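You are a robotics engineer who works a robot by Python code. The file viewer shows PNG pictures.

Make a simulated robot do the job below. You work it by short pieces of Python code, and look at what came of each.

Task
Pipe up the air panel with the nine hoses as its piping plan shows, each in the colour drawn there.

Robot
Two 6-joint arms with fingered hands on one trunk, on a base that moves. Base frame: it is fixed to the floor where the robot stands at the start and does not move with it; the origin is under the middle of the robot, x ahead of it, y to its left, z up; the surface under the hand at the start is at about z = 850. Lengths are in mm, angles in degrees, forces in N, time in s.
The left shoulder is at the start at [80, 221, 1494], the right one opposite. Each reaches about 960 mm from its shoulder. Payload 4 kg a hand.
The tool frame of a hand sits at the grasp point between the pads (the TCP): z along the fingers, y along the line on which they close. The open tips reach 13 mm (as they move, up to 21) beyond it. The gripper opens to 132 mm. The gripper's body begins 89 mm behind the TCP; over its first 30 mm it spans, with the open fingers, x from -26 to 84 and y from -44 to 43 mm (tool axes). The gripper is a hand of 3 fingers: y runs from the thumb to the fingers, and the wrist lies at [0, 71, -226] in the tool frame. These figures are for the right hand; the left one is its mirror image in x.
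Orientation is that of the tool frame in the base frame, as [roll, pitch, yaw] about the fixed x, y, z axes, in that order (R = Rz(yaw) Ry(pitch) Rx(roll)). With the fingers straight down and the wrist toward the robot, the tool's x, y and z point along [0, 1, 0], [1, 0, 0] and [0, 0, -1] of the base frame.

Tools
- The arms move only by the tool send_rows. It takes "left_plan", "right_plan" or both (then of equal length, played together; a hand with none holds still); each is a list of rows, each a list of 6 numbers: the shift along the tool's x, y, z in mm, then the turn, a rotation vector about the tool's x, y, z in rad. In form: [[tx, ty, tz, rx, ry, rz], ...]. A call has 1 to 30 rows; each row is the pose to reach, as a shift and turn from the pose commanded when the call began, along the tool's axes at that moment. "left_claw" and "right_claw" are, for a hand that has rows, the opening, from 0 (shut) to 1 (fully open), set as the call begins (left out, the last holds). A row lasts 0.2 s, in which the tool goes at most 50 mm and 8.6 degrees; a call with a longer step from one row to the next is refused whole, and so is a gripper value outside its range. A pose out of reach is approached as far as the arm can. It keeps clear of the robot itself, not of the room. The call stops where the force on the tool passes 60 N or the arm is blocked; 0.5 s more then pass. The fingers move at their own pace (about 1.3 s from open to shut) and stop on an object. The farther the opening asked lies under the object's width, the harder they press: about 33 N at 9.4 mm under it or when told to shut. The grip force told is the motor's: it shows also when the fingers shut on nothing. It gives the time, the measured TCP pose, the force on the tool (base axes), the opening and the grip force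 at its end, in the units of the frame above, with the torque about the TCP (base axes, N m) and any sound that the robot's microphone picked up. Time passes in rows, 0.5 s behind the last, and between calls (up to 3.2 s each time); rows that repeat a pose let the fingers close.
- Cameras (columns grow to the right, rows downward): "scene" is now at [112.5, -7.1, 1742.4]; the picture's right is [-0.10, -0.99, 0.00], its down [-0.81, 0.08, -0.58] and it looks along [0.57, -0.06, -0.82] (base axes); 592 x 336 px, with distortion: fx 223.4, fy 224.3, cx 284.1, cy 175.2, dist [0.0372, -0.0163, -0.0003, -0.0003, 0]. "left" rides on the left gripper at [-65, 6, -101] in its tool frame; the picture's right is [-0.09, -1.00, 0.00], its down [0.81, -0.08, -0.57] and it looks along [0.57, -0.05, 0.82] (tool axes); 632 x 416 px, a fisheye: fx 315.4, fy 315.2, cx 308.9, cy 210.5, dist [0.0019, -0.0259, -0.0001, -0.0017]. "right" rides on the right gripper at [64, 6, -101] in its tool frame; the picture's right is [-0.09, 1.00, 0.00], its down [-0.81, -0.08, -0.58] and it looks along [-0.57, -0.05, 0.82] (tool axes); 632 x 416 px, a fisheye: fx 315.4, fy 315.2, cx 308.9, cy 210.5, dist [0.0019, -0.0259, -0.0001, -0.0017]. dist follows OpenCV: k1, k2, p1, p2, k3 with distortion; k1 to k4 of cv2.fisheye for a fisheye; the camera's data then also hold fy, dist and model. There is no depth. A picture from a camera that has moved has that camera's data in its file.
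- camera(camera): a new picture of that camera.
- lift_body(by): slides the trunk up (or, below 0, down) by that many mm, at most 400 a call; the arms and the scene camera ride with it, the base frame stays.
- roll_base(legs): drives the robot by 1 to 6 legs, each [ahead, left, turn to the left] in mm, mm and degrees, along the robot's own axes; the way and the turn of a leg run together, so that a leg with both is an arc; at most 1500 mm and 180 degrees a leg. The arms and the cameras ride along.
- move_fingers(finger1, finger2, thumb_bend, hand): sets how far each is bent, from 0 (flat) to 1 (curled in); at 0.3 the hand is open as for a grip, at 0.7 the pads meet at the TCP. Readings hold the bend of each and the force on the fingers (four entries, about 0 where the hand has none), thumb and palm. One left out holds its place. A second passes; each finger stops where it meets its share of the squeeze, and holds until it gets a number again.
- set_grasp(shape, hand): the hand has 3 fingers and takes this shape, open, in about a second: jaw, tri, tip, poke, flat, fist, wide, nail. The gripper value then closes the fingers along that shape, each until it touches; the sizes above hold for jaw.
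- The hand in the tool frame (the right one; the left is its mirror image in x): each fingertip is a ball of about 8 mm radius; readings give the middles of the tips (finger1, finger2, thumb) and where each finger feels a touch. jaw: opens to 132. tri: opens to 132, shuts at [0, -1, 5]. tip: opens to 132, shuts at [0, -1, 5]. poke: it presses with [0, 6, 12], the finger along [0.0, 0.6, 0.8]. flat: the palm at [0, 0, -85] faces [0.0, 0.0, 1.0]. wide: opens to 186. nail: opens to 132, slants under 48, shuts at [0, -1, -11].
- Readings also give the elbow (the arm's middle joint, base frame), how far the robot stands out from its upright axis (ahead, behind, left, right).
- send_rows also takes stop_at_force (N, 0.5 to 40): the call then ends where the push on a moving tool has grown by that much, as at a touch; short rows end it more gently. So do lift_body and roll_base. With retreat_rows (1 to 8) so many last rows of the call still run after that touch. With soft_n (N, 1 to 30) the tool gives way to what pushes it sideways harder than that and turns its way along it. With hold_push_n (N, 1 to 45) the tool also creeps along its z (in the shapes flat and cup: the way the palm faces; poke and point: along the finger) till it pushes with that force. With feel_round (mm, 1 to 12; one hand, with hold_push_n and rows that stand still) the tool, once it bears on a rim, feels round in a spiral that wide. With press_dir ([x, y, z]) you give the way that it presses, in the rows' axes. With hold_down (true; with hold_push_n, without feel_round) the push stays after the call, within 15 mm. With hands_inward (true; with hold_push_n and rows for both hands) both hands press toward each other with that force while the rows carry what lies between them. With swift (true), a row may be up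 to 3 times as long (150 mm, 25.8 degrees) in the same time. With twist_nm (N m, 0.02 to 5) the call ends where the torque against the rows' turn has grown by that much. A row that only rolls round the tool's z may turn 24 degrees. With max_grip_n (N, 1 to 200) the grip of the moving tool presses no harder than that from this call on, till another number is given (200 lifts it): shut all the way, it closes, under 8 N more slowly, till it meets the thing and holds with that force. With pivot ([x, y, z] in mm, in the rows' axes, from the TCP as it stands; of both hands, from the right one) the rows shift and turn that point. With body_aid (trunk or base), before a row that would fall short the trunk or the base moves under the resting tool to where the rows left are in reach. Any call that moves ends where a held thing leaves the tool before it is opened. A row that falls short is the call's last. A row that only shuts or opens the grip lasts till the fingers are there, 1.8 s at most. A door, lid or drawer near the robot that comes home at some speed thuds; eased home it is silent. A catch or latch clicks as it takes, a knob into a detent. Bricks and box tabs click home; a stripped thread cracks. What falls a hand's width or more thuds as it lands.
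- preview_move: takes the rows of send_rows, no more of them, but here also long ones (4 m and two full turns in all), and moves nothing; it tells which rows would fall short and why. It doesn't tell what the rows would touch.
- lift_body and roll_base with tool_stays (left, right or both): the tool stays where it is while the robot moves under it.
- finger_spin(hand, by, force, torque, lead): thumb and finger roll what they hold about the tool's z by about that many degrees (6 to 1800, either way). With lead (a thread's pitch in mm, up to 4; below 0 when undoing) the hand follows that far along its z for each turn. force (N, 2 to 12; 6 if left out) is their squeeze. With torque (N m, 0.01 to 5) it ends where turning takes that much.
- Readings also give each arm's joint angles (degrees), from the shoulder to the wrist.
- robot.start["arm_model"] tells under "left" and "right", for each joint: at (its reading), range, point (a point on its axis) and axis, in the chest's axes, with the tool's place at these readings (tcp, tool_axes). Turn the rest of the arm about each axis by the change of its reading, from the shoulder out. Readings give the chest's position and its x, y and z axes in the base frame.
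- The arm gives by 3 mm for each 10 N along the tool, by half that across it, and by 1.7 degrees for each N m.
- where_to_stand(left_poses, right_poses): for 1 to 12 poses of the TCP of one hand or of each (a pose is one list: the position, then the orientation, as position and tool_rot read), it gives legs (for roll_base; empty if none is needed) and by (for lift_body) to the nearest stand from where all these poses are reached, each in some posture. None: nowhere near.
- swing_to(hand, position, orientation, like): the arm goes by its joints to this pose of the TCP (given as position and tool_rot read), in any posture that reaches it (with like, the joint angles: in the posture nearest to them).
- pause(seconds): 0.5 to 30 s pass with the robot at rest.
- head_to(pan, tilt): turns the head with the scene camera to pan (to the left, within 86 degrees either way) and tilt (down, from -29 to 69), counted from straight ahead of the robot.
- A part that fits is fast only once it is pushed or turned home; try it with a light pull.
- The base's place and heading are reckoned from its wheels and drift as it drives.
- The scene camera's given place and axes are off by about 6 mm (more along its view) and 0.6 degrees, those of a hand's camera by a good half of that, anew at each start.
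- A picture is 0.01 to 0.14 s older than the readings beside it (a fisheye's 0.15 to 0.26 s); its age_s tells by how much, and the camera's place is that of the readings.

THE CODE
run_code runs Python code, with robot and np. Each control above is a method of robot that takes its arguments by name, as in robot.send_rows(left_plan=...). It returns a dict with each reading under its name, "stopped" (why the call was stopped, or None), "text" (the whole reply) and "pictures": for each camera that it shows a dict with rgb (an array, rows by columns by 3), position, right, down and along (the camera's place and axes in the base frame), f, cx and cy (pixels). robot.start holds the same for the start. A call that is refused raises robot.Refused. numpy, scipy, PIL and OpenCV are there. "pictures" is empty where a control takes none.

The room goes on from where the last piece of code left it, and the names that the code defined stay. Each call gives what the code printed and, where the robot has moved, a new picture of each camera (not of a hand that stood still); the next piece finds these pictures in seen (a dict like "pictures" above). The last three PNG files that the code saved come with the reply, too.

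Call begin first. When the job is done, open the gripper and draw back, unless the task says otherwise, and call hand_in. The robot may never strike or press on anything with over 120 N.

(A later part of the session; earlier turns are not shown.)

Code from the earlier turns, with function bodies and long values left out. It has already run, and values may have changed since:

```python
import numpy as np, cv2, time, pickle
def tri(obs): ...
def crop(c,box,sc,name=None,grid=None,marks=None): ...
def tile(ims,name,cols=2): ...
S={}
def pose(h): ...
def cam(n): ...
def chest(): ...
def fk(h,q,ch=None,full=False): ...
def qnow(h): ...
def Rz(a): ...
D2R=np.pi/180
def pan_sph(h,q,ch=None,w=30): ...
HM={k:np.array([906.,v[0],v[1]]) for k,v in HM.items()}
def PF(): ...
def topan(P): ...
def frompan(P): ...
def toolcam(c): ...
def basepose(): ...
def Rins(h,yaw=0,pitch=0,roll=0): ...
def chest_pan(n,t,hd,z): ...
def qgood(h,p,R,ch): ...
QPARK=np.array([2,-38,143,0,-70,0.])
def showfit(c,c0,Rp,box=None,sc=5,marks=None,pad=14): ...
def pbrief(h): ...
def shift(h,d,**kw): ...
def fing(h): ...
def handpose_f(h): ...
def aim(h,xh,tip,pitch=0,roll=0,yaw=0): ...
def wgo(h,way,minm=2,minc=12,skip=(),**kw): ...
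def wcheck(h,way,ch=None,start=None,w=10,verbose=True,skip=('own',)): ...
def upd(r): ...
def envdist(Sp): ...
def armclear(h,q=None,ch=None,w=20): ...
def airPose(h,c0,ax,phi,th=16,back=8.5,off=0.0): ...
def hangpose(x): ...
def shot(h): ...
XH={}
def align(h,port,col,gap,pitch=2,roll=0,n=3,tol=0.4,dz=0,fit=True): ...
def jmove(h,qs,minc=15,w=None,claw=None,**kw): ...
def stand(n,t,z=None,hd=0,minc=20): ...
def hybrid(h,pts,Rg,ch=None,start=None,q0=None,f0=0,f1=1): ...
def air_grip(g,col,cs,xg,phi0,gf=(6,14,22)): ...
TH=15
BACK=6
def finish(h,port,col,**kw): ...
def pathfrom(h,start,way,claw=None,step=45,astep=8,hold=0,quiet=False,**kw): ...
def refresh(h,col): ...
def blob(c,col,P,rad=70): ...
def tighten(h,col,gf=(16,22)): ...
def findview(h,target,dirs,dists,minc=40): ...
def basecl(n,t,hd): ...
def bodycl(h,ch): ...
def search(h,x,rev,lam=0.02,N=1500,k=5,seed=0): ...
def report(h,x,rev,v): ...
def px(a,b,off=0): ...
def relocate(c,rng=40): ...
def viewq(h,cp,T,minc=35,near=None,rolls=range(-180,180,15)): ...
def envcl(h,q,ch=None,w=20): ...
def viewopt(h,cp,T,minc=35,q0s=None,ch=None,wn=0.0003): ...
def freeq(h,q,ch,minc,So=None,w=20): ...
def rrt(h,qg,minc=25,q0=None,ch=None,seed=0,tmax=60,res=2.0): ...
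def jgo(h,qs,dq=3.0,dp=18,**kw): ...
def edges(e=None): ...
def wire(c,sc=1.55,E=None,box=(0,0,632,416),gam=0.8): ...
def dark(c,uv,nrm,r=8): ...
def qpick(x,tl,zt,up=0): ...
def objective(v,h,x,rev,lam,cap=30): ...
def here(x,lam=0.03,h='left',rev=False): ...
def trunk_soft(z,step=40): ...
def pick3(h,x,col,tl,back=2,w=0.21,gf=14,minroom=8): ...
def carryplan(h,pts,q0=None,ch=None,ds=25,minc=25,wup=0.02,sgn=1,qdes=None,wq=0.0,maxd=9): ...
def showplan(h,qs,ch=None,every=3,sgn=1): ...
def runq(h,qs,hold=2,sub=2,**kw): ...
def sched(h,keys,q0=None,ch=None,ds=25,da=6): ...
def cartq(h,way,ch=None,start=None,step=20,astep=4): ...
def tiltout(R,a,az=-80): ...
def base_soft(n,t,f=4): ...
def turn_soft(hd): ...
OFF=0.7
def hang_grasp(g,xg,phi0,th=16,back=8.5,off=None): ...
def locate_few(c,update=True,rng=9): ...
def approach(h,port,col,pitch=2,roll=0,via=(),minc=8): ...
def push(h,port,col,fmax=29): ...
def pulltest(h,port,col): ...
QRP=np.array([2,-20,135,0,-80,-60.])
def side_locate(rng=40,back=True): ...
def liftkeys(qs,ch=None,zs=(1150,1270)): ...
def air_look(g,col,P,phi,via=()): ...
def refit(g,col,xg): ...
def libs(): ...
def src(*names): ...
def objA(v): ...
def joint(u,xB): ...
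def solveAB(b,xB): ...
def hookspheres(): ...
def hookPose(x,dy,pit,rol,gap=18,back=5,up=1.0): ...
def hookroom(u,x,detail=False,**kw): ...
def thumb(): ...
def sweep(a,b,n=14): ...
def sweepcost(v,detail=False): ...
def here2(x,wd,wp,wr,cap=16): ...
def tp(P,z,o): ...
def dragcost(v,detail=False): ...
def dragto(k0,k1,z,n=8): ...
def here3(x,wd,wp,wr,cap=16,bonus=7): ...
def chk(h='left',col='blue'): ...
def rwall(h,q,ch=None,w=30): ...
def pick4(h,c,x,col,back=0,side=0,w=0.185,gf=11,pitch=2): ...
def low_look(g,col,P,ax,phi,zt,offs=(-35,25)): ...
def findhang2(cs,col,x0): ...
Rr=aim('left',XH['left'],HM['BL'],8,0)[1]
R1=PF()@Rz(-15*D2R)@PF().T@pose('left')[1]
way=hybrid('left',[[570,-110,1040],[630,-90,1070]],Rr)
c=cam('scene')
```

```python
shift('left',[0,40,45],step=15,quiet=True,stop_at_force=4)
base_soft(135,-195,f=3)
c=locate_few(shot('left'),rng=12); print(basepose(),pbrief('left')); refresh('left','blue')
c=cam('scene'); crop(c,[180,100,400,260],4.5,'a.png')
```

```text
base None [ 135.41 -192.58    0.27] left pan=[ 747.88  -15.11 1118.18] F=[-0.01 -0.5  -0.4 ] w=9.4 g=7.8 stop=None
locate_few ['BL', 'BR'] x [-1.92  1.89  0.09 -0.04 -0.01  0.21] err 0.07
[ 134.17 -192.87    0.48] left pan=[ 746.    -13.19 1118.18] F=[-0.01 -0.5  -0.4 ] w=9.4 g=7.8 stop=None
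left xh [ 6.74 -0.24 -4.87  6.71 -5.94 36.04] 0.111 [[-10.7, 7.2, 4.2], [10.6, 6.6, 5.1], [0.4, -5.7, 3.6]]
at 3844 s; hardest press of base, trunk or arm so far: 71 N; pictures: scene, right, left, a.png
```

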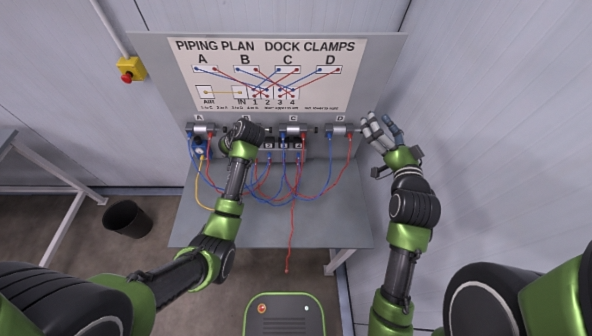

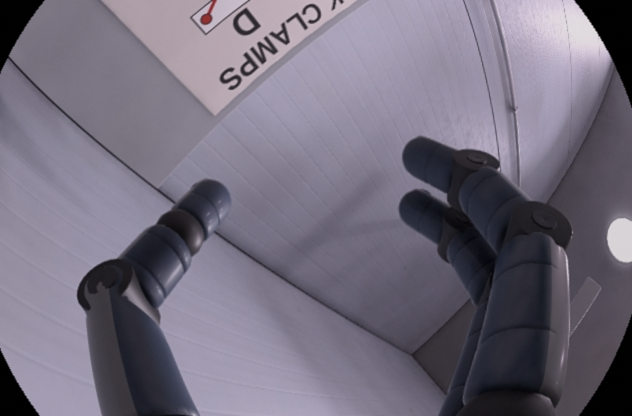

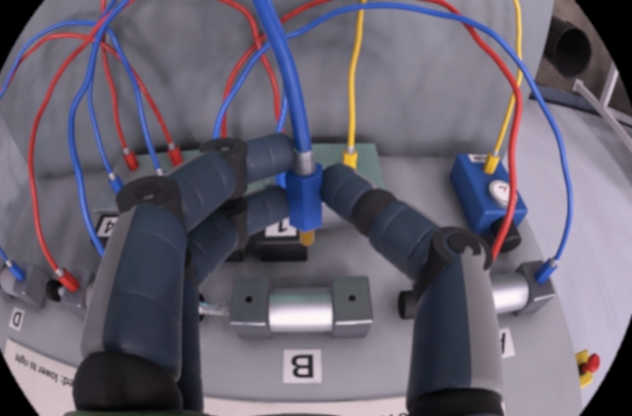

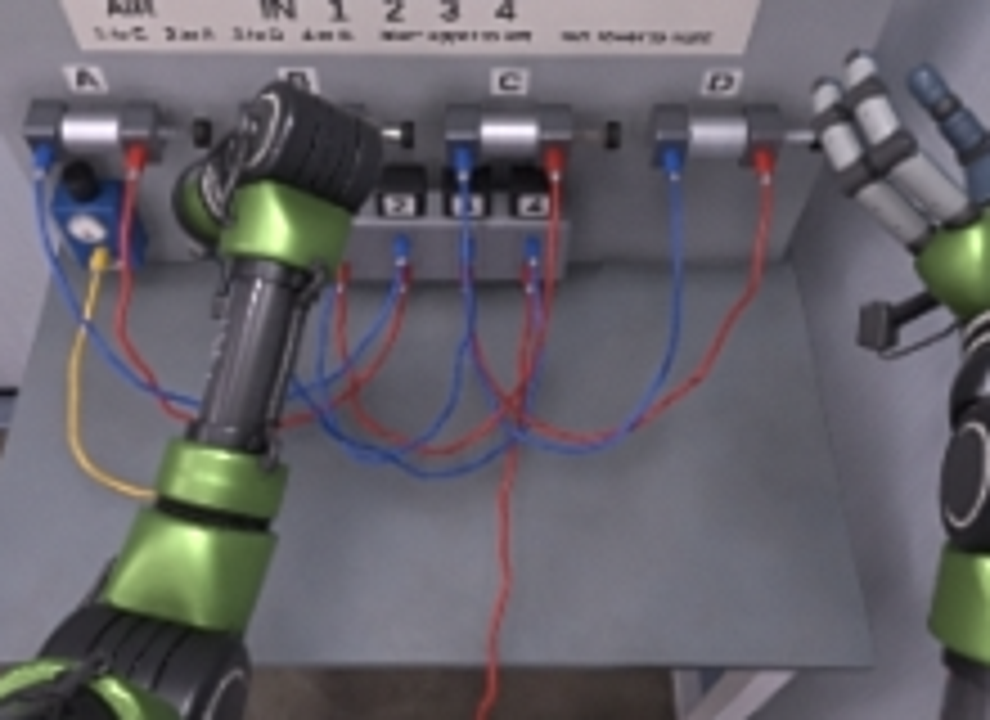

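```python
tighten('left','blue'); print(pbrief('left'),fing('left'))
ims=approach('left','BL','blue',3,0,via=[aim('left',XH['left'],HM['BL']+[-90,0,25],3,0)])
tile(ims,'a.png',2); print(pbrief('left'))
```

```text
left xh [ 7.1  -0.53 -4.72  5.98 -5.04 36.14] 0.093 [[-10.9, 7.7, 4.1], [11.8, 7.2, 3.2], [1.2, -4.5, 3.9]]
left pan=[ 745.06  -15.58 1118.28] F=[ 0.01  0.4  -0.6 ] w=10.1 g=15.4 stop=None tips=[[-11.2, 11.7, 5.0], [11.7, 13.2, 5.0], [-0.2, -12.5, 3.6]] ff=[6.0, 7.4, 0.1, 0.0, 14.1, 0.0] touch=[[-10.9, 7.7, 4.1], [11.8, 7.2, 3.2], [1.2, -4.5, 3.9]]
depth: q [ -7.  48.  42. -41. -84. -84.] margin 30 room (34.3, 'panel', 49)
locate_few ['BL'] x [ 1.37  0.09  0.01 -0.   -0.    0.  ] err 0.0
  align BL: err=[-11.72   2.66  -0.11] yaw/pitch=[0.02 1.3 ] xh=[ 6.95 -0.55 -4.91  5.75 -6.7  35.32] e=0.05 holes=['BL']
  align BL: err=[-0.68 -0.39 -0.57] yaw/pitch=[-0.26  3.3 ] xh=[ 6.98 -0.56 -4.94  5.97 -6.49 35.61] e=0.06 holes=['BL']
locate_few ['BL'] x [ 0.11  1.08  0.    0.   -0.    0.  ] err 0.0
  align BL: err=[-11.59  -0.37  -0.62] yaw/pitch=[-0.28  3.33] xh=[ 7.01 -0.57 -4.96  5.98 -6.46 35.28] e=0.06 holes=['BL']
  align BL: err=[ 1.73 -0.06  1.18] yaw/pitch=[-0.04  3.12] xh=[ 7.13 -0.47 -4.88  5.85 -5.99 35.75] e=0.06 holes=[]
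  align BL: err=[ 0.03  0.32 -0.11] yaw/pitch=[0.04 3.07] xh=[ 7.08 -0.51 -4.89  5.93 -6.16 35.91] e=0.06 holes=[]
left pan=[ 865.79   21.97 1092.38] F=[-0.1 -0.3 -0.3] w=9.2 g=15.8 stop=None
at 3851 s; hardest press of base, trunk or arm so far: 71 N; pictures: scene, left, a.png
```

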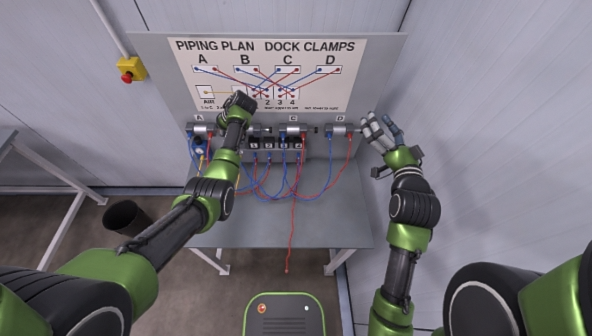

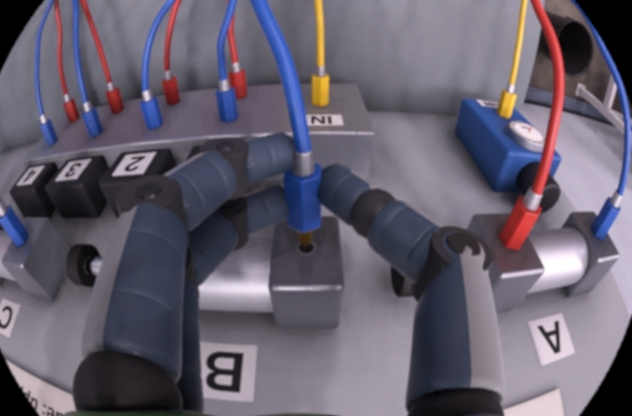

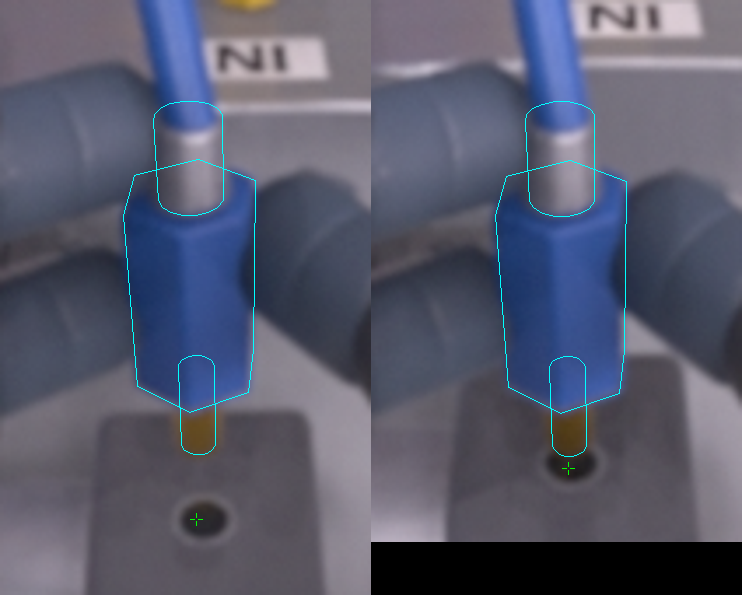

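```python
r=finish('left','BL','blue')
print(r)
```

```text
tip=[-3.92  1.11 -1.15] F=[ 0.6   0.19 -0.3 ] g=15.1 ff=[6.6, 7.6, 0.0, 0.1, 14.6, 0.1] 
  tip=[ 0.31 -1.01 -0.26] F=[-0.61 -0.49  0.1 ] g=16.0 ff=[6.7, 7.6, 0.0, 0.0, 14.6, 0.0] 
  tip=[ 2.5  -0.54  0.06] F=[-1.29  0.52 -0.3 ] g=15.9 ff=[7.0, 7.1, 0.0, 0.0, 15.2, 0.0] 
  tip=[ 3.88  0.06 -0.89] F=[-4.71 -0.43 -0.5 ] g=22.2 ff=[9.5, 10.3, 0.0, 0.0, 21.4, 0.1] 
  tip=[ 7.69  0.65 -1.09] F=[-8.99  0.53  0.7 ] g=21.4 ff=[9.7, 10.7, 0.1, 0.0, 21.8, 0.1] 
  tip=[ 9.26  0.4  -0.62] F=[-12.8    0.38   2.  ] g=22.3 ff=[10.6, 11.2, 0.0, 0.0, 22.5, 0.1] 
  tip=[10.07  0.37 -2.16] F=[-20.6    0.39   2.3 ] g=22.2 ff=[11.6, 11.9, 0.1, 0.0, 23.2, 0.0] 
  tip=[11.    0.92 -0.85] F=[-25.01  -0.34   1.8 ] g=21.7 ff=[12.9, 12.1, 0.0, 0.1, 23.6, 0.1] 
  >> heard: snap
  tip=[15.88  1.45 -0.93] F=[-23.9    0.44   2.1 ] g=21.9 ff=[13.3, 12.1, 0.1, 0.0, 23.3, 0.1] 
  tip=[15.22  1.54 -0.79] F=[-14.1   0.4   2.3] g=22.2 ff=[11.8, 12.1, 0.0, 0.0, 23.1, 0.1] 
  tip=[14.79  1.2   0.21] F=[-2.46  2.84  0.  ] g=22.3 ff=[9.6, 11.1, 0.1, 0.1, 23.1, 0.0] 
  tip=[14.35  0.45  0.75] F=[ 2.22  1.17 -0.7 ] g=21.9 ff=[9.3, 11.1, 0.0, 0.0, 22.1, 0.0] 
  tip=[14.18  0.33  0.9 ] F=[ 5.04  2.83 -0.7 ] g=22.1 ff=[9.0, 10.7, 0.0, 0.1, 22.6, 0.0] 
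pull 5.0 depth 14.2 held
  tip=[14.26  0.33  0.91] F=[ 3.23  2.15 -1.1 ] g=22.1 ff=[9.3, 10.9, 0.1, 0.1, 22.1, 0.1] 
seat BL (array([ 0.55, 40.  ]), 0.1624319618216893)
True
at 3878 s; hardest press of base, trunk or arm so far: 71 N; pictures: scene, left, a.png
```

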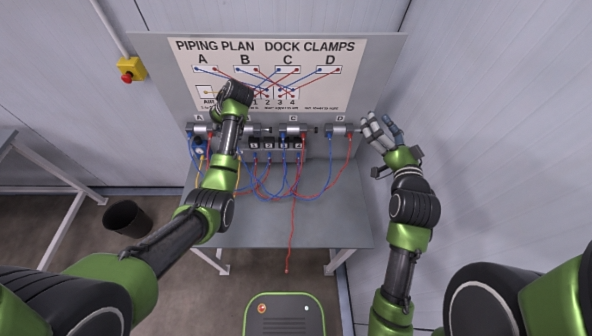

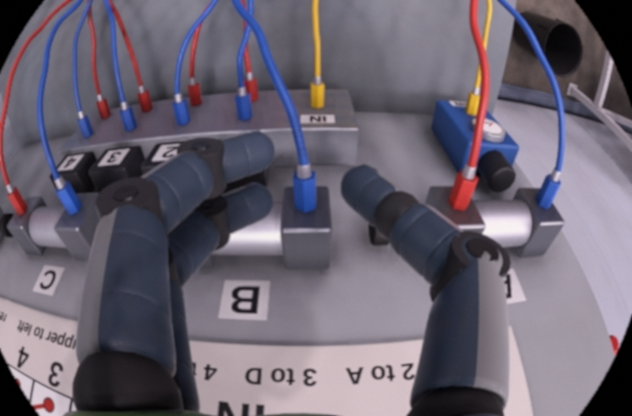

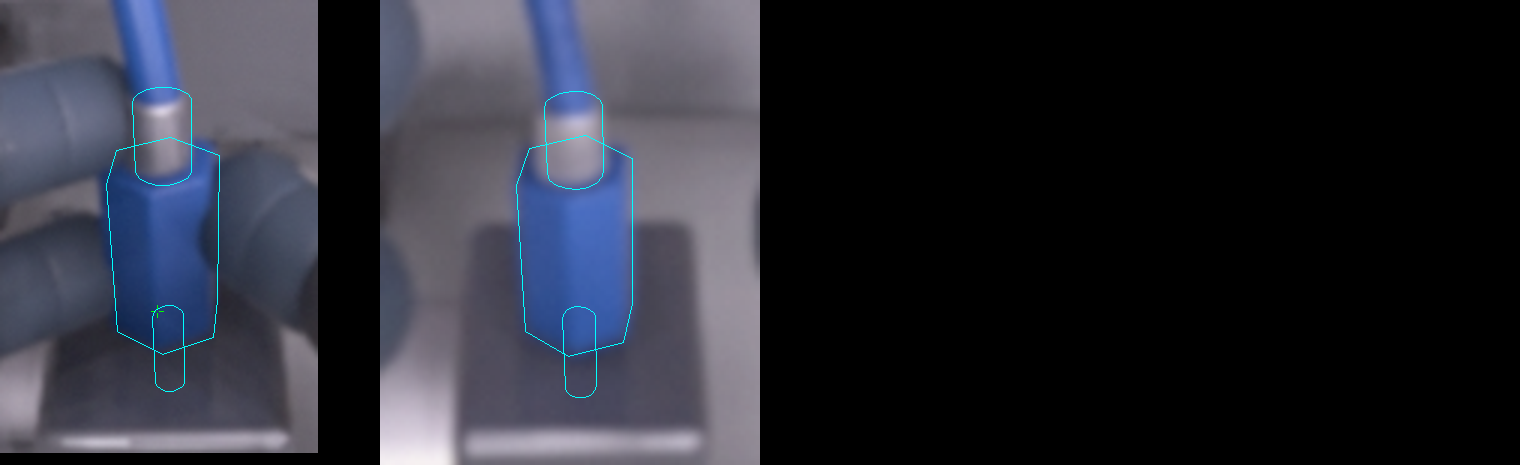

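```python
wgo('left',hybrid('left',[[780,20,1210],[720,20,1270]],Rins('left',-10,30)),step=25,astep=6,quiet=True)
stand(-95,-125,1584)
jmove('left',[QPARK],quiet=True)
shift('left',[0,0,0],claw=0.4,hold=4,quiet=True)
Pr=np.array([420,-203,690.])
cs=low_look('left','red',Pr,[0,0,-1],-38,1300,offs=(-24,24))
p0,R0=cs[0]['tp'],cs[0]['tR']
pathfrom('left',pose('left'),[(p0+R0@np.array([-25,0,10.]),R0)],step=15,hold=3,quiet=True); cs.append(shot('left'))
Pc,e=tri([(c,blob(c,'red',Pr,50)) for c in cs]); print(topan(Pc),e)
xg,e=findhang2(cs,'red',np.r_[topan(Pc),0,0,0]); print(xg,e)
tile([showfit(c,*hangpose(xg),sc=3.5,pad=20) for c in cs],'a.png',4)
```

```text
base None [ -98.91 -125.72    0.48]
left pan=[ 349.43 -147.    726.38] F=[-0.09  0.5   0.7 ] w=52.1 g=0.1 stop=None [-13.3 -16.2  87.8  86.  -63.5  -5.5]
  swing px 0.1
[ 422.3  -199.78  673.03] [1.28, 0.52, 1.58, 1.37]
[ 425.54 -202.44  672.77    0.92    1.43   36.72] 0.09658549697020485
at 3904 s; hardest press of base, trunk or arm so far: 71 N; pictures: scene, right, left, a.png
```

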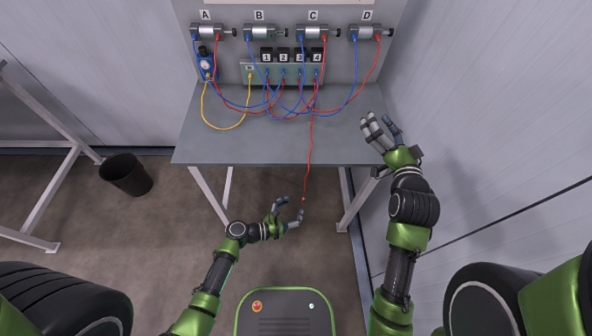

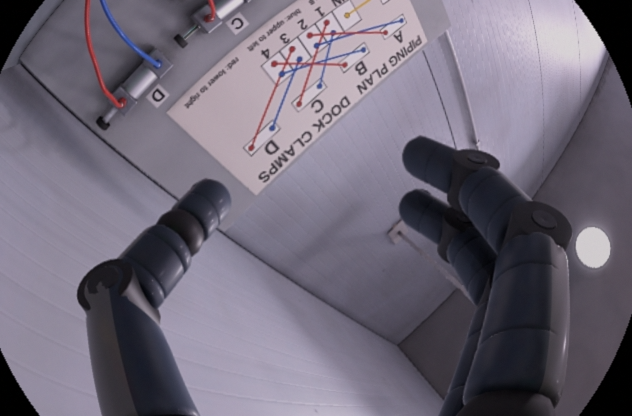

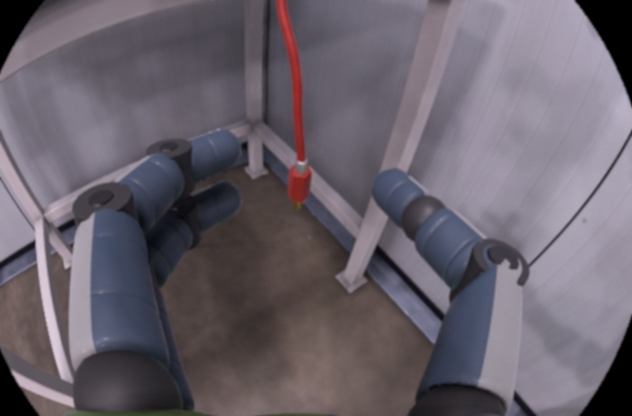

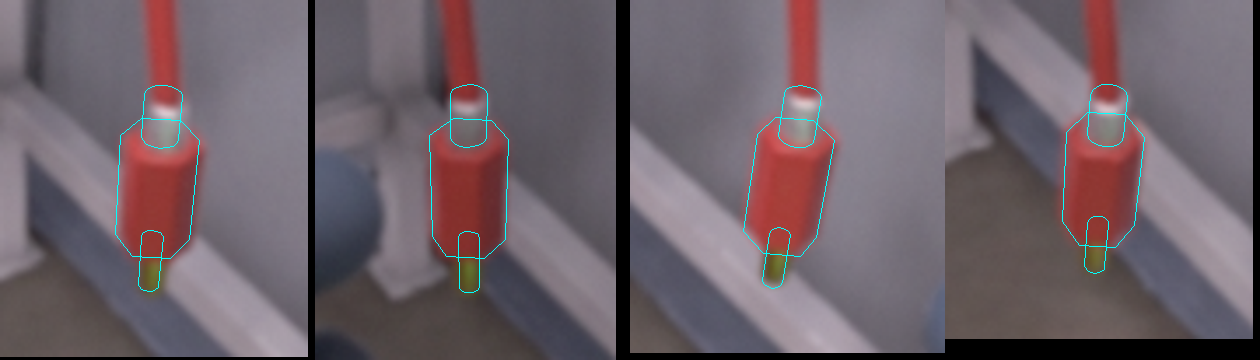

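```python
c0,Rp=hangpose(xg); Rp=PF().T@Rp; az=np.degrees(np.arctan2(Rp[1,1],Rp[0,1])); print(az%60-60,az%60-120)
for phi in (-50,-58,-62,-66,-70):
    p,R=airPose('left',xg[:3],Rp[:,0],phi,TH,BACK,OFF); L=[]
    for d in (0,70):
        q,m=qgood('left',p-d*R[:,2],R,chest()); L.append((np.round(q).tolist(),round(m),round(armclear('left',q)[0])))
    print(phi,L)
```

```text
-6.703292348208201 -66.70329234820821
-50 [([-14.0, 7.0, 55.0, 84.0, -74.0, -14.0], 41, 84), ([-6.0, -3.0, 71.0, 80.0, -81.0, -9.0], 34, 127)]
-58 [([-11.0, 13.0, 47.0, 80.0, -83.0, -18.0], 32, 62), ([-3.0, 3.0, 64.0, 76.0, -91.0, -12.0], 24, 94)]
-62 [([-10.0, 17.0, 42.0, 78.0, -87.0, -20.0], 28, 47), ([-2.0, 6.0, 60.0, 74.0, -96.0, -14.0], 19, 74)]
-66 [([-10.0, 21.0, 35.0, 76.0, -90.0, -24.0], 23, 33), ([-1.0, 10.0, 55.0, 72.0, -100.0, -17.0], 15, 54)]
-70 [([-9.0, 27.0, 25.0, 73.0, -93.0, -29.0], 13, 21), ([-1.0, 14.0, 49.0, 70.0, -103.0, -20.0], 12, 33)]
at 3904 s; hardest press of base, trunk or arm so far: 71 N; pictures: none, as the robot has not moved
```

```python
def hang_grasp(g,xg,phi0,th=16,back=8.5,off=None):
    c0,Rp=hangpose(xg); Rp=PF().T@Rp; az=np.degrees(np.arctan2(Rp[1,1],Rp[0,1]))
    phi=az+60*np.round((phi0-az)/60); phi=float(np.clip(phi,-64,-22))
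    return airPose(g,xg[:3],Rp[:,0],phi,th,back,OFF if off is None else off),phi
(p,R),phi=hang_grasp('left',xg,-55,TH,BACK)
wgo('left',[(p-90*R[:,2],R)],step=15,astep=5,hold=2,quiet=True)
cs.append(shot('left'))
im=air_grip('left','red',cs,xg,-55,gf=(6,11))
tile([im],'a.png',1)
```

```text
phi -64 [-10.  18.  40.  77. -89. -21.] 26
margin (16.6, array([ 395., -138.,  699.]), array([ -2.,   7.,  60.,  73., -98., -14.])) clear (42, 'table', 31, array([ 424., -199.,  680.])) jump 7
  [ 424.23 -203.09  673.7     0.94    0.75   46.14] 0.061
  [ 423.32 -202.35  673.5     0.32    0.37   46.81] 0.064 off [ 0.14 -0.96 -0.85]
  [ 423.29 -202.19  674.18    0.44    0.34   45.32] 0.063 off [-0.23  0.11  0.51]
  grip 6 [ 8.04 -1.32 -4.85  5.87 -8.91 36.75] 0.058
  grip 11 [ 7.93 -1.49 -4.28  6.07 -8.78 37.66] 0.06
left pan=[ 421.5  -198.63  681.08] F=[ 0.29 -0.5   0.3 ] w=10.7 g=11.3 stop=None tips=[[-12.5, 11.5, 5.5], [13.2, 14.0, 4.4], [0.1, -11.5, 2.6]] ff=[4.6, 3.9, 0.0, 0.1, 8.8, 0.1] touch=[[-8.9, 7.5, 3.8], [10.9, 8.6, 4.2], [0.7, -5.2, 4.3]]
at 3915 s; hardest press of base, trunk or arm so far: 71 N; pictures: scene, left, a.png
```

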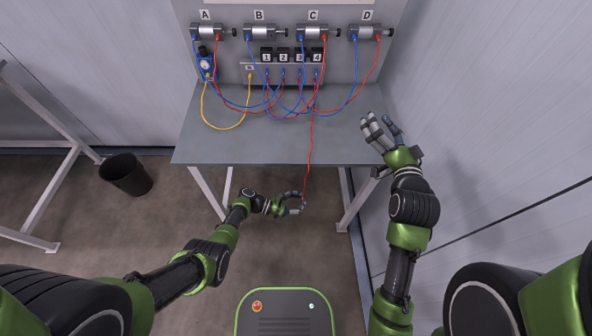

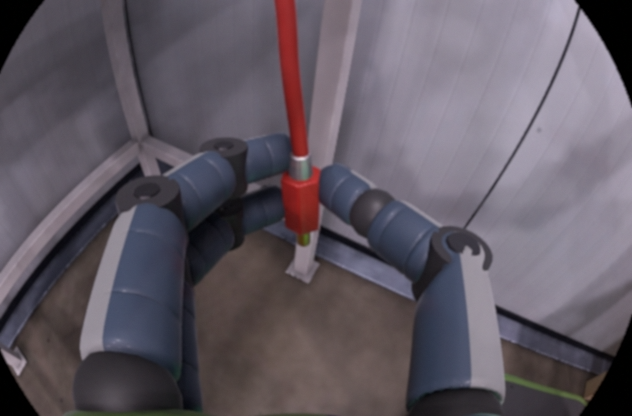

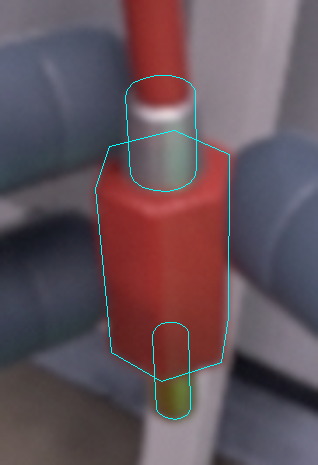

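```python
for f in (16,22,22,11):
    upd(robot.send_rows(left_plan=[[0]*6]*8,left_claw=0.0,max_grip_n=f)); chk('left','red'); print(S['left_grip_width'])
c=shot('left'); tile([showfit(toolcam(c),*handpose_f('left')(XH['left']),sc=3.5)],'a.png',1)
```

```text
3916.4 [ 7.81 -1.68 -3.82  6.08 -9.39 37.94] 0.059 16.3 [[-8.9, 8.0, 3.2], [10.9, 7.4, 3.4], [1.1, -5.8, 4.0]] [6.4, 6.1]
10.6
3918.1 [ 7.93 -1.87 -3.49  6.25 -9.85 36.79] 0.067 22.3 [[-8.7, 7.2, 3.2], [10.6, 8.2, 4.3], [1.0, -4.0, 3.6]] [9.0, 9.7]
11.2
3919.8 [ 7.79 -1.87 -3.29  6.2  -9.94 36.93] 0.068 22.0 [[-9.3, 7.9, 3.4], [11.4, 8.2, 4.3], [0.6, -3.8, 3.4]] [9.0, 9.7]
11.2
3921.5 [ 7.48 -1.64 -3.31  6.3  -9.59 36.15] 0.059 11.0 [[-8.6, 9.0, 2.8], [11.6, 8.1, 4.0], [1.3, -4.8, 3.4]] [5.4, 4.9]
10.5
at 3922 s; hardest press of base, trunk or arm so far: 71 N; pictures: scene, a.png
```

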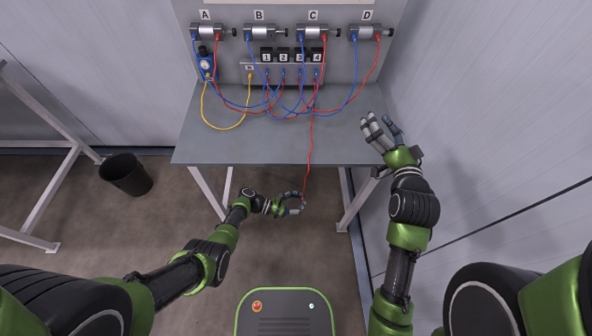

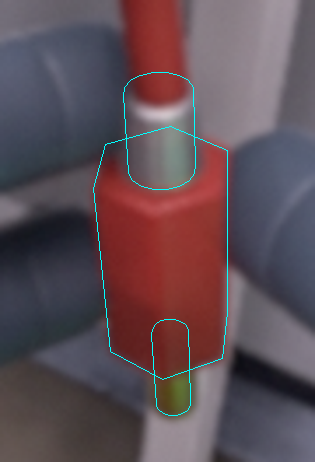

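```python
R1=PF()@Rz(18*D2R)@PF().T@pose('left')[1]
wgo('left',[(frompan([412,-190,700]),R1)],step=10,astep=4,quiet=True,hold=2,stop_at_force=4)
q=qnow('left'); print([round(min(v.min() for v in envdist(pan_sph('left',q,chest_pan(*basepose(),z),20)).values())) for z in range(1300,1590,40)])
trunk_soft(1450,75); chk('left','red')
trunk_soft(1584,70); chk('left','red')
```

```text
[98, 71, 63, 63, 68, 81, 110, 146]
  trunk 1371.8 [ 413. -191.  775.] (np.float64(78.79859946255254), 'table', 1)
  trunk 1446.7 [ 412. -192.  849.] (np.float64(80.50798125400345), 'table', 1)
  trunk 1452.7 [ 412. -191.  853.] (np.float64(81.76762864410404), 'table', 1)
3934.9 [ 7.52 -1.62 -3.08  5.81 -8.78 35.27] 0.06 10.8 [[-8.9, 8.3, 2.7], [10.3, 7.4, 4.1], [1.0, -4.6, 4.2]] [5.1, 5.1]
  trunk 1520.1 [ 411. -191.  923.] (np.float64(113.83114312454894), 'table', 8)
  trunk 1585.4 [ 412. -192.  986.] (np.float64(169.0830804331445), 'table', 8)
3944.6 [ 7.64 -1.57 -3.16  6.27 -8.08 34.9 ] 0.056 11.0 [[-9.7, 7.8, 3.0], [10.7, 8.4, 3.9], [1.4, -4.5, 4.4]] [5.1, 5.0]
at 3945 s; hardest press of base, trunk or arm so far: 71 N; pictures: scene, right, left
```

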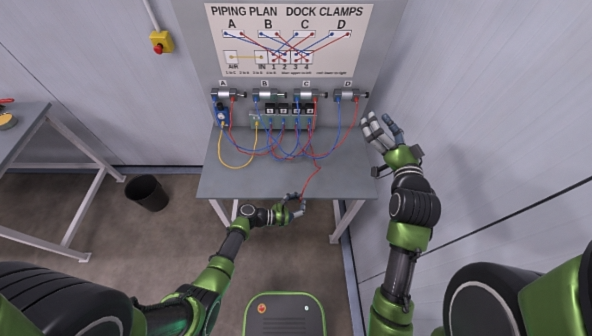

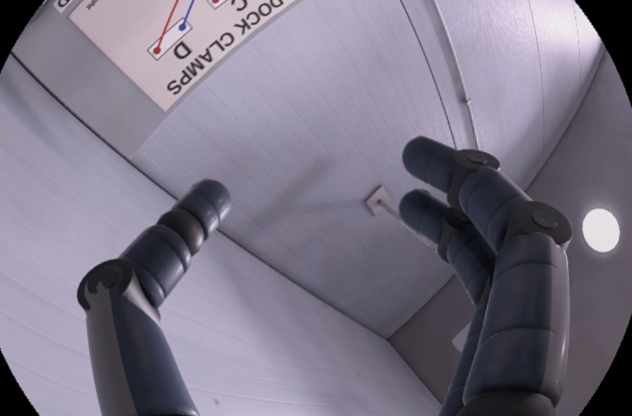

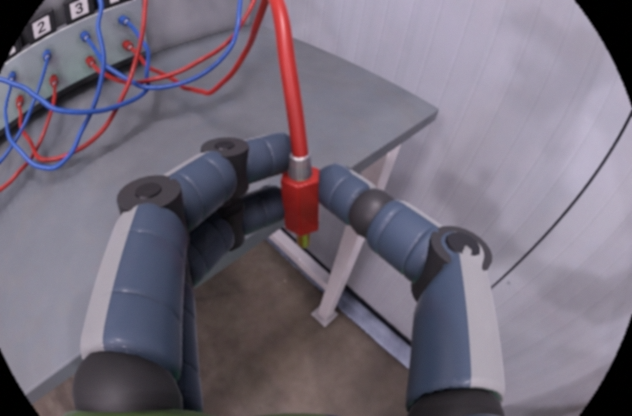

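```python
base_soft(10,-125,f=3)
wgo('left',[(frompan([520,-70,1020]),pose('left')[1])],step=15,quiet=True,hold=1,stop_at_force=4)
base_soft(12,-220,f=3)
print(pbrief('left'))
Rr=aim('left',XH['left'],HM['BR'],8,0)[1]
way=hybrid('left',[[570,-135,1040],[630,-95,1075]],Rr)
wgo('left',way,step=15,astep=5,quiet=True,hold=2,stop_at_force=4)
print(pbrief('left'),qnow('left')); refresh('left','red')
c=cam('scene'); crop(c,[180,100,380,250],5,'a.png')
```

```text
base None [   9.69 -125.86    0.18] left pan=[ 517.42 -191.29  986.58] F=[-0.5   0.21 -0.3 ] w=10.4 g=10.5 stop=None
base None [   9.41 -216.47    0.18] left pan=[ 523.02 -162.97 1022.08] F=[-0.4   0.31  0.3 ] w=10.4 g=11.3 stop=None
left pan=[ 523.02 -162.97 1022.08] F=[-0.4   0.31  0.3 ] w=10.4 g=11.3 stop=None
left pan=[ 629.68  -95.98 1076.38] F=[-0.01 -0.6  -0.4 ] w=10.4 g=10.4 stop=None [-20.1  18.7  86.1 -44.7 -98.  -79.7]
left xh [ 9.38 -1.28 -5.24  5.9  -6.43 38.72] 0.09 [[-9.1, 7.8, 2.9], [11.3, 7.7, 4.0], [0.4, -5.5, 4.2]]
at 3966 s; hardest press of base, trunk or arm so far: 71 N; pictures: scene, right, left, a.png
```

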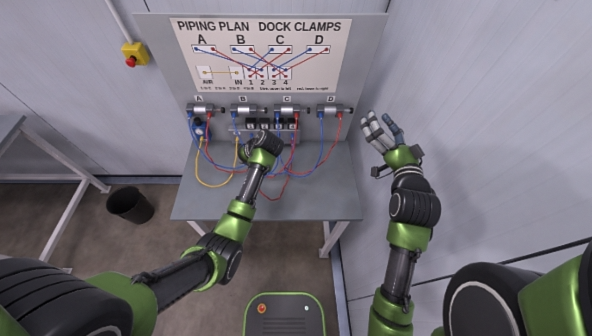

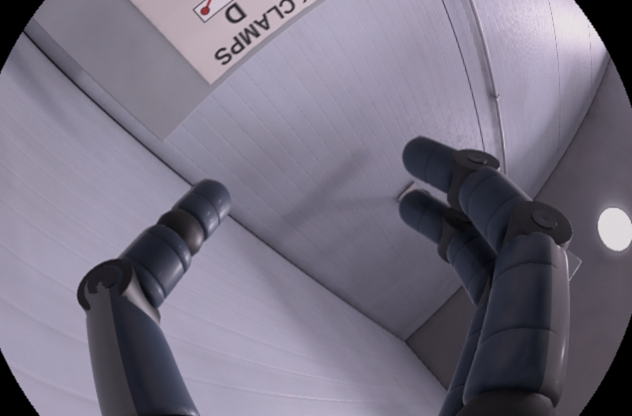

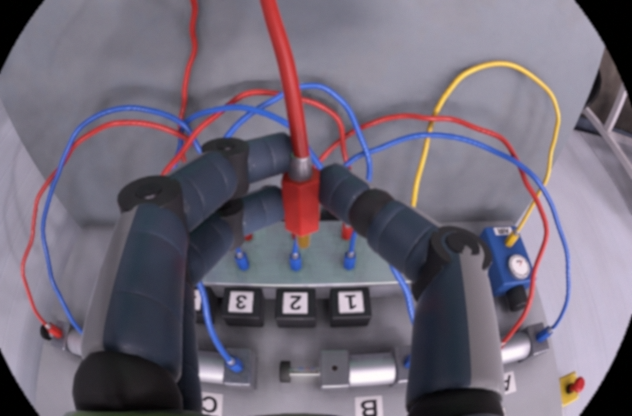

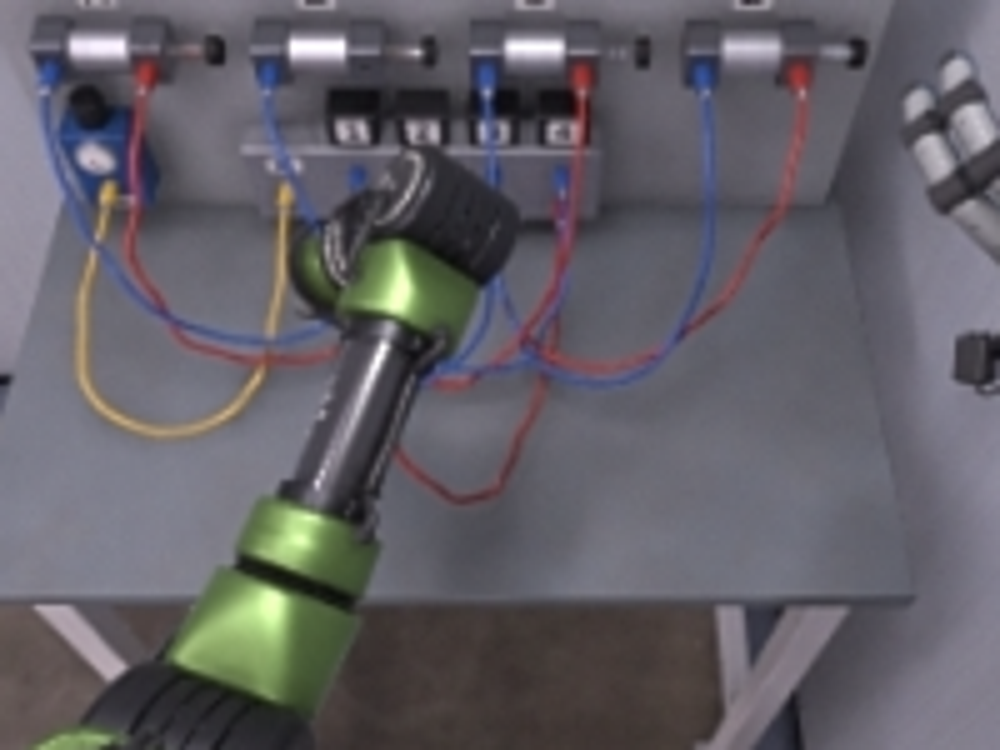

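```python
shift('left',[0,45,45],step=15,quiet=True,stop_at_force=4)
base_soft(135,-245,f=3)
c=locate_few(shot('left'),rng=12); print(basepose(),pbrief('left'))
tighten('left','red'); print(pbrief('left'),fing('left'))
ims=approach('left','BR','red',3,0,via=[aim('left',XH['left'],HM['BR']+[-90,0,25],3,0)])
tile(ims,'a.png',2); print(pbrief('left'))
```

```text
base None [ 138.29 -246.8     0.18] left pan=[ 758.45  -77.81 1119.48] F=[ 0.49 -0.41  0.2 ] w=10.2 g=11.1 stop=None
locate_few ['BR'] x [ 0.37  2.3   0.01  0.   -0.    0.01] err 0.0
[ 138.74 -244.67    0.2 ] left pan=[ 758.86  -75.52 1119.48] F=[ 0.49 -0.41  0.2 ] w=10.2 g=11.1 stop=None
left xh [10.3  -1.93 -5.61  5.94 -8.   38.75] 0.085 [[-9.4, 7.9, 2.3], [11.4, 8.8, 4.7], [0.5, -3.7, 4.0]]
left pan=[ 760.17  -75.24 1118.38] F=[ 0.3 -0.2 -0.4] w=10.8 g=21.9 stop=None tips=[[-12.5, 11.5, 5.5], [11.5, 14.1, 4.0], [-0.2, -9.3, 1.6]] ff=[8.8, 10.7, 0.0, 0.0, 20.3, 0.0] touch=[[-9.4, 7.9, 2.3], [11.4, 8.8, 4.7], [0.5, -3.7, 4.0]]
depth: q [-11.  42.  51. -42. -87. -81.] margin 28 room (44.2, 'panel', 49)
locate_few ['BR'] x [-0.02  1.02 -0.    0.    0.    0.  ] err 0.0
  align BR: err=[-13.99   0.01   0.63] yaw/pitch=[0.27 2.15] xh=[10.29 -1.95 -5.57  6.11 -8.83 40.35] e=0.10 holes=['BR']
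  align BR: err=[-1.47 -1.07 -0.24] yaw/pitch=[-0.35  2.23] xh=[10.17 -1.97 -5.43  6.05 -9.81 39.16] e=0.10 holes=['BR']
locate_few ['BR'] x [-0.51 -0.49 -0.   -0.    0.   -0.  ] err 0.0
  align BR: err=[-12.91  -1.07  -0.04] yaw/pitch=[-0.34  1.99] xh=[ 10.04  -1.98  -5.27   6.04 -10.05  38.55] e=0.10 holes=['BR']
  align BR: err=[2.05 1.4  0.37] yaw/pitch=[0.66 2.43] xh=[ 10.38  -2.16  -5.41   6.57 -10.53  37.51] e=0.10 holes=[]
  align BR: err=[-0.64 -0.28 -0.48] yaw/pitch=[0.29 2.76] xh=[ 10.37  -2.23  -5.44   6.82 -10.67  37.9 ] e=0.10 holes=['BR']
left pan=[ 862.28  -65.23 1090.38] F=[-0.1  0.1 -0.5] w=10.8 g=22.0 stop=None
at 3979 s; hardest press of base, trunk or arm so far: 71 N; pictures: scene, right, left, a.png
```

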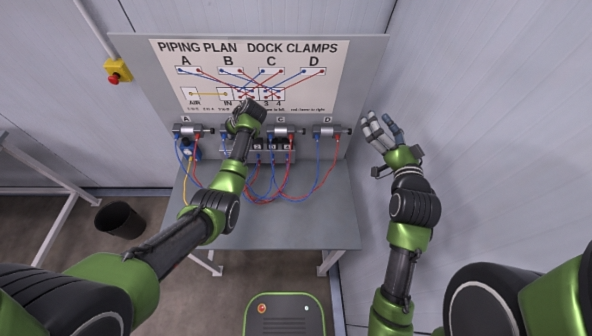

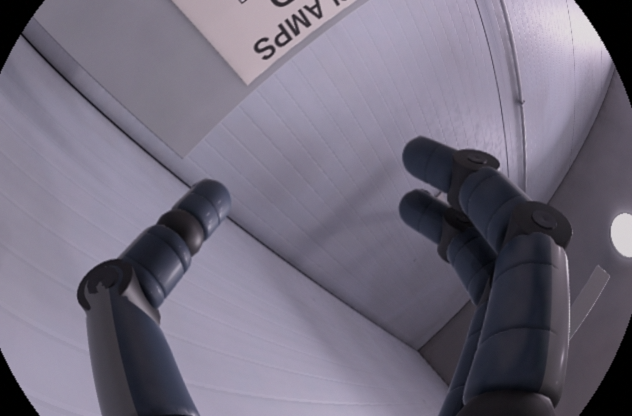

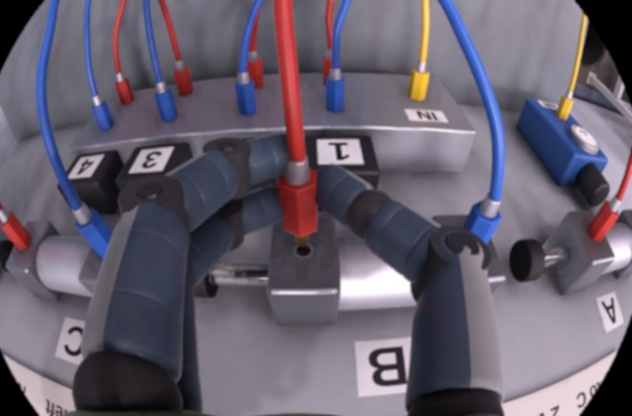

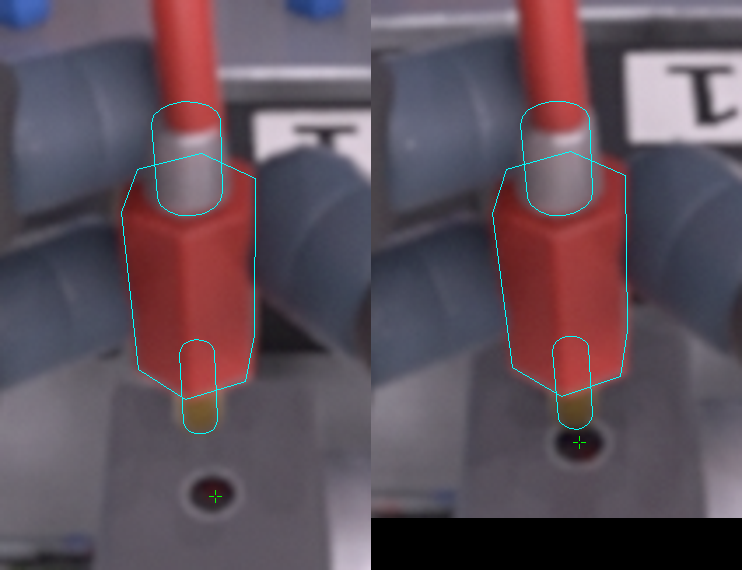

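```python
src('push','inhand3','measure','pulltest')
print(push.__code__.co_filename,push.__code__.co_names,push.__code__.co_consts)
```

```text
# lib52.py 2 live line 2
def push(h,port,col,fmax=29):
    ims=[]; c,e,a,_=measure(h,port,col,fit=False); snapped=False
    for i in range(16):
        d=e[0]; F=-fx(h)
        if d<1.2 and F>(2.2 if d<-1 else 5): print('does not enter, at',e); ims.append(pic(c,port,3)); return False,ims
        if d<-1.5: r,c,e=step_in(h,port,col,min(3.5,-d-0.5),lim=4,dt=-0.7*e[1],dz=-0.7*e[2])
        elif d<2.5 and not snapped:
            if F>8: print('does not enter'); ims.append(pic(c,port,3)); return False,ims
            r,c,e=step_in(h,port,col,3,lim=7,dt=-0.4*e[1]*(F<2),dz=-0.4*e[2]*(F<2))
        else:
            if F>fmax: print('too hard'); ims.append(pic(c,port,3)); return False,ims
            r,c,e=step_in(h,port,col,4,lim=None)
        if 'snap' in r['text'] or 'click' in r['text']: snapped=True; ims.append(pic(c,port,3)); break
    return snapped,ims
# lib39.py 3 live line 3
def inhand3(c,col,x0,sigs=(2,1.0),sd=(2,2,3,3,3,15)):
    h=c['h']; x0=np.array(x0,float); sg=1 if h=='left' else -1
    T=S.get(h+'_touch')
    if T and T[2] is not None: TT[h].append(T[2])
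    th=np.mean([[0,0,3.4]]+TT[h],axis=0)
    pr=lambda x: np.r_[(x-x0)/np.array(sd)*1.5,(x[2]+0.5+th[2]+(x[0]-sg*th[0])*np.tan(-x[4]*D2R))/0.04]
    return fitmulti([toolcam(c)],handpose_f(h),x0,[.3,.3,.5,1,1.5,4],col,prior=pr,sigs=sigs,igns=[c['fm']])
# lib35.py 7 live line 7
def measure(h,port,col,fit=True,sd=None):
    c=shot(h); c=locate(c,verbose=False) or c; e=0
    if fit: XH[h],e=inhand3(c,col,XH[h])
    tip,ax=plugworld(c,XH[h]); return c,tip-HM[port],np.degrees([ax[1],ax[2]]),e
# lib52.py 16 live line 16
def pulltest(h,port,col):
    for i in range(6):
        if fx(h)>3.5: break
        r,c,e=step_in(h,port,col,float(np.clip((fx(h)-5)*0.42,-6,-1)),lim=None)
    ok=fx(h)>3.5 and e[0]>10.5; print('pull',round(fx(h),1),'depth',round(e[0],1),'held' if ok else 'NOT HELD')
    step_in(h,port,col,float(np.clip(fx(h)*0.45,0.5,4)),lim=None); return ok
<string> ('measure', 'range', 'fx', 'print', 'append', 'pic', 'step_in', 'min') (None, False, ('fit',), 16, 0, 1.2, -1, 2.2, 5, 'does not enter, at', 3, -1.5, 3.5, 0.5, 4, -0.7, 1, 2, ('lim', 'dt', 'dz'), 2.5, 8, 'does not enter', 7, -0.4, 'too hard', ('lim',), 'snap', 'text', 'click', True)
at 3979 s; hardest press of base, trunk or arm so far: 71 N; pictures: none, as the robot has not moved
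```

```python
XH['left']=XH['left']+np.array([-1.1,0,1.55,0,0,0])
c=align('left','BR','red',5,3,0,n=2,tol=0.5,fit=False)
r=finish('left','BR','red')
print(r)
```

```text
align BR: err=[-2.06 -0.16  0.77] yaw/pitch=[0.29 2.76] xh=[  9.27  -2.23  -3.89   6.82 -10.67  37.9 ] e=0.00 holes=['BR']
  align BR: err=[ 0.61  0.13 -0.86] yaw/pitch=[0.32 2.75] xh=[  9.27  -2.23  -3.89   6.82 -10.67  37.9 ] e=0.00 holes=['BR']
  align BR: err=[-0.32 -0.24 -0.3 ] yaw/pitch=[-0.11  3.21] xh=[  9.27  -2.23  -3.89   6.82 -10.67  37.9 ] e=0.00 holes=[]
  tip=[-2.57  0.9   2.17] F=[-0.7  -0.19  0.1 ] g=22.2 ff=[8.0, 11.2, 0.1, 0.0, 20.0, 0.0] 
  tip=[ 1.03 -0.41  0.02] F=[-0.19  0.5   0.4 ] g=22.1 ff=[8.0, 11.0, 0.0, 0.0, 20.0, 0.1] 
  tip=[4.23 1.08 0.1 ] F=[-0.7   0.21  0.1 ] g=22.1 ff=[8.0, 11.2, 0.0, 0.0, 19.9, 0.1] 
  tip=[ 5.51  0.74 -0.51] F=[-4.4   0.16 -0.7 ] g=22.1 ff=[8.6, 11.1, 0.0, 0.1, 20.3, 0.0] 
  tip=[ 9.49  0.49 -0.24] F=[-5.18  1.37 -0.8 ] g=22.5 ff=[8.5, 11.4, 0.0, 0.0, 21.1, 0.0] 
  tip=[10.9  -0.   -1.51] F=[-9.69  0.94  1.  ] g=21.8 ff=[9.6, 11.6, 0.0, 0.1, 21.3, 0.0] 
  tip=[12.98  0.8  -1.19] F=[-16.9    0.04   1.5 ] g=21.8 ff=[11.4, 11.9, 0.0, 0.0, 21.9, 0.0] 
  >> heard: snap
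  tip=[16.78  1.64 -1.33] F=[-14.88   1.81   1.8 ] g=22.2 ff=[10.4, 11.7, 0.0, 0.1, 22.7, 0.0] 
  tip=[16.65  1.94 -0.91] F=[-4.7  -0.13  1.7 ] g=22.3 ff=[8.5, 12.0, 0.0, 0.0, 21.1, 0.1] 
  tip=[15.53  1.4  -0.5 ] F=[ 5.42  1.32 -0.8 ] g=22.1 ff=[7.4, 11.5, 0.0, 0.0, 21.0, 0.0] 
pull 5.4 depth 15.5 held
  tip=[15.51  1.29 -0.94] F=[0.23 1.8  0.7 ] g=22.1 ff=[7.7, 11.6, 0.0, 0.1, 21.5, 0.1] 
seat BR (array([ 0.77, 17.8 ]), 0.18512335791840112)
True
at 4003 s; hardest press of base, trunk or arm so far: 71 N; pictures: scene, left, a.png
```

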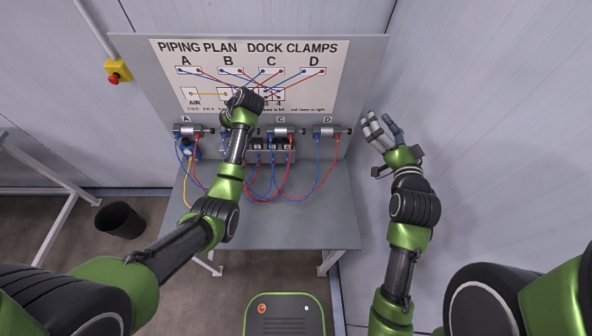

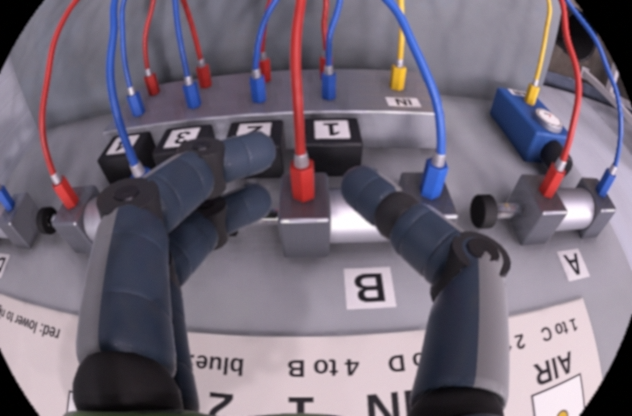

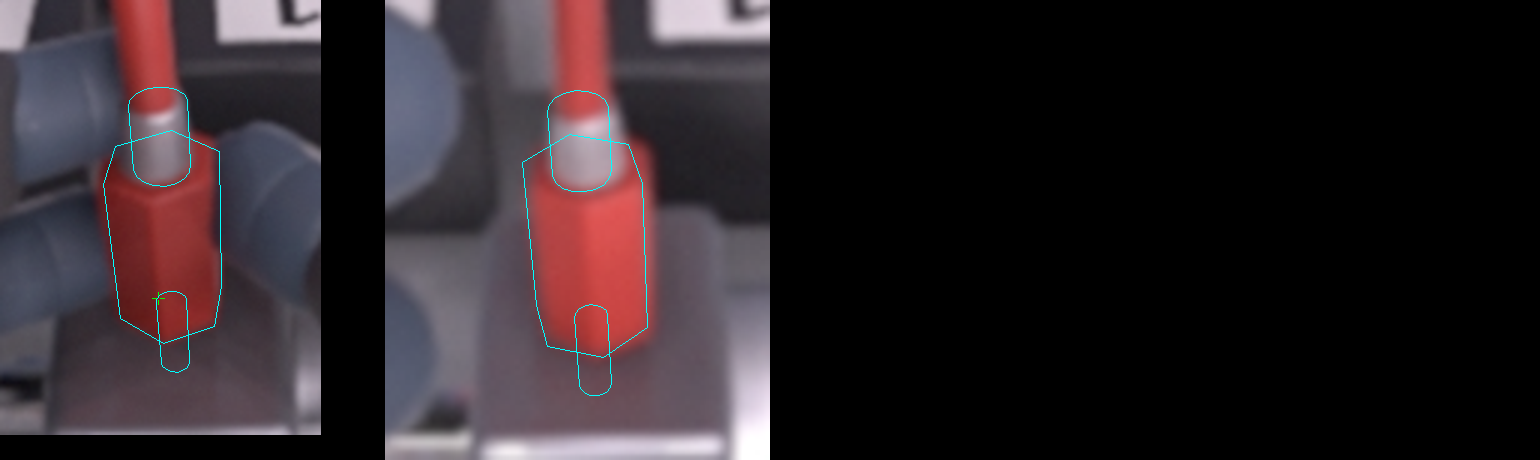

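```python
wgo('left',hybrid('left',[[780,-65,1210],[720,-40,1280]],Rins('left',-10,30)),step=25,astep=6,quiet=True)
stand(40,-130,1584)
jmove('left',[QPARK],quiet=True); jmove('right',[QRP],quiet=True)
shift('left',[0,0,0],claw=1.0,hold=6,quiet=True); shift('right',[0,0,0],claw=1.0,hold=6,quiet=True)
def look(h,T,dirs,dists,zmin=1130):
    b=findview(h,frompan(T),dirs,dists); b=[x for x in b if topan(fk(h,x[1])[0])[2]>zmin]
    jmove(h,[b[0][1]],quiet=True,hold=4); return shot(h)
c=cam('scene'); crop(c,[160,5,420,230],4.5,'a.png')
```

```text
base None [  41.48 -131.59    0.3 ]
at 4020 s; hardest press of base, trunk or arm so far: 71 N; pictures: scene, right, left, a.png
```

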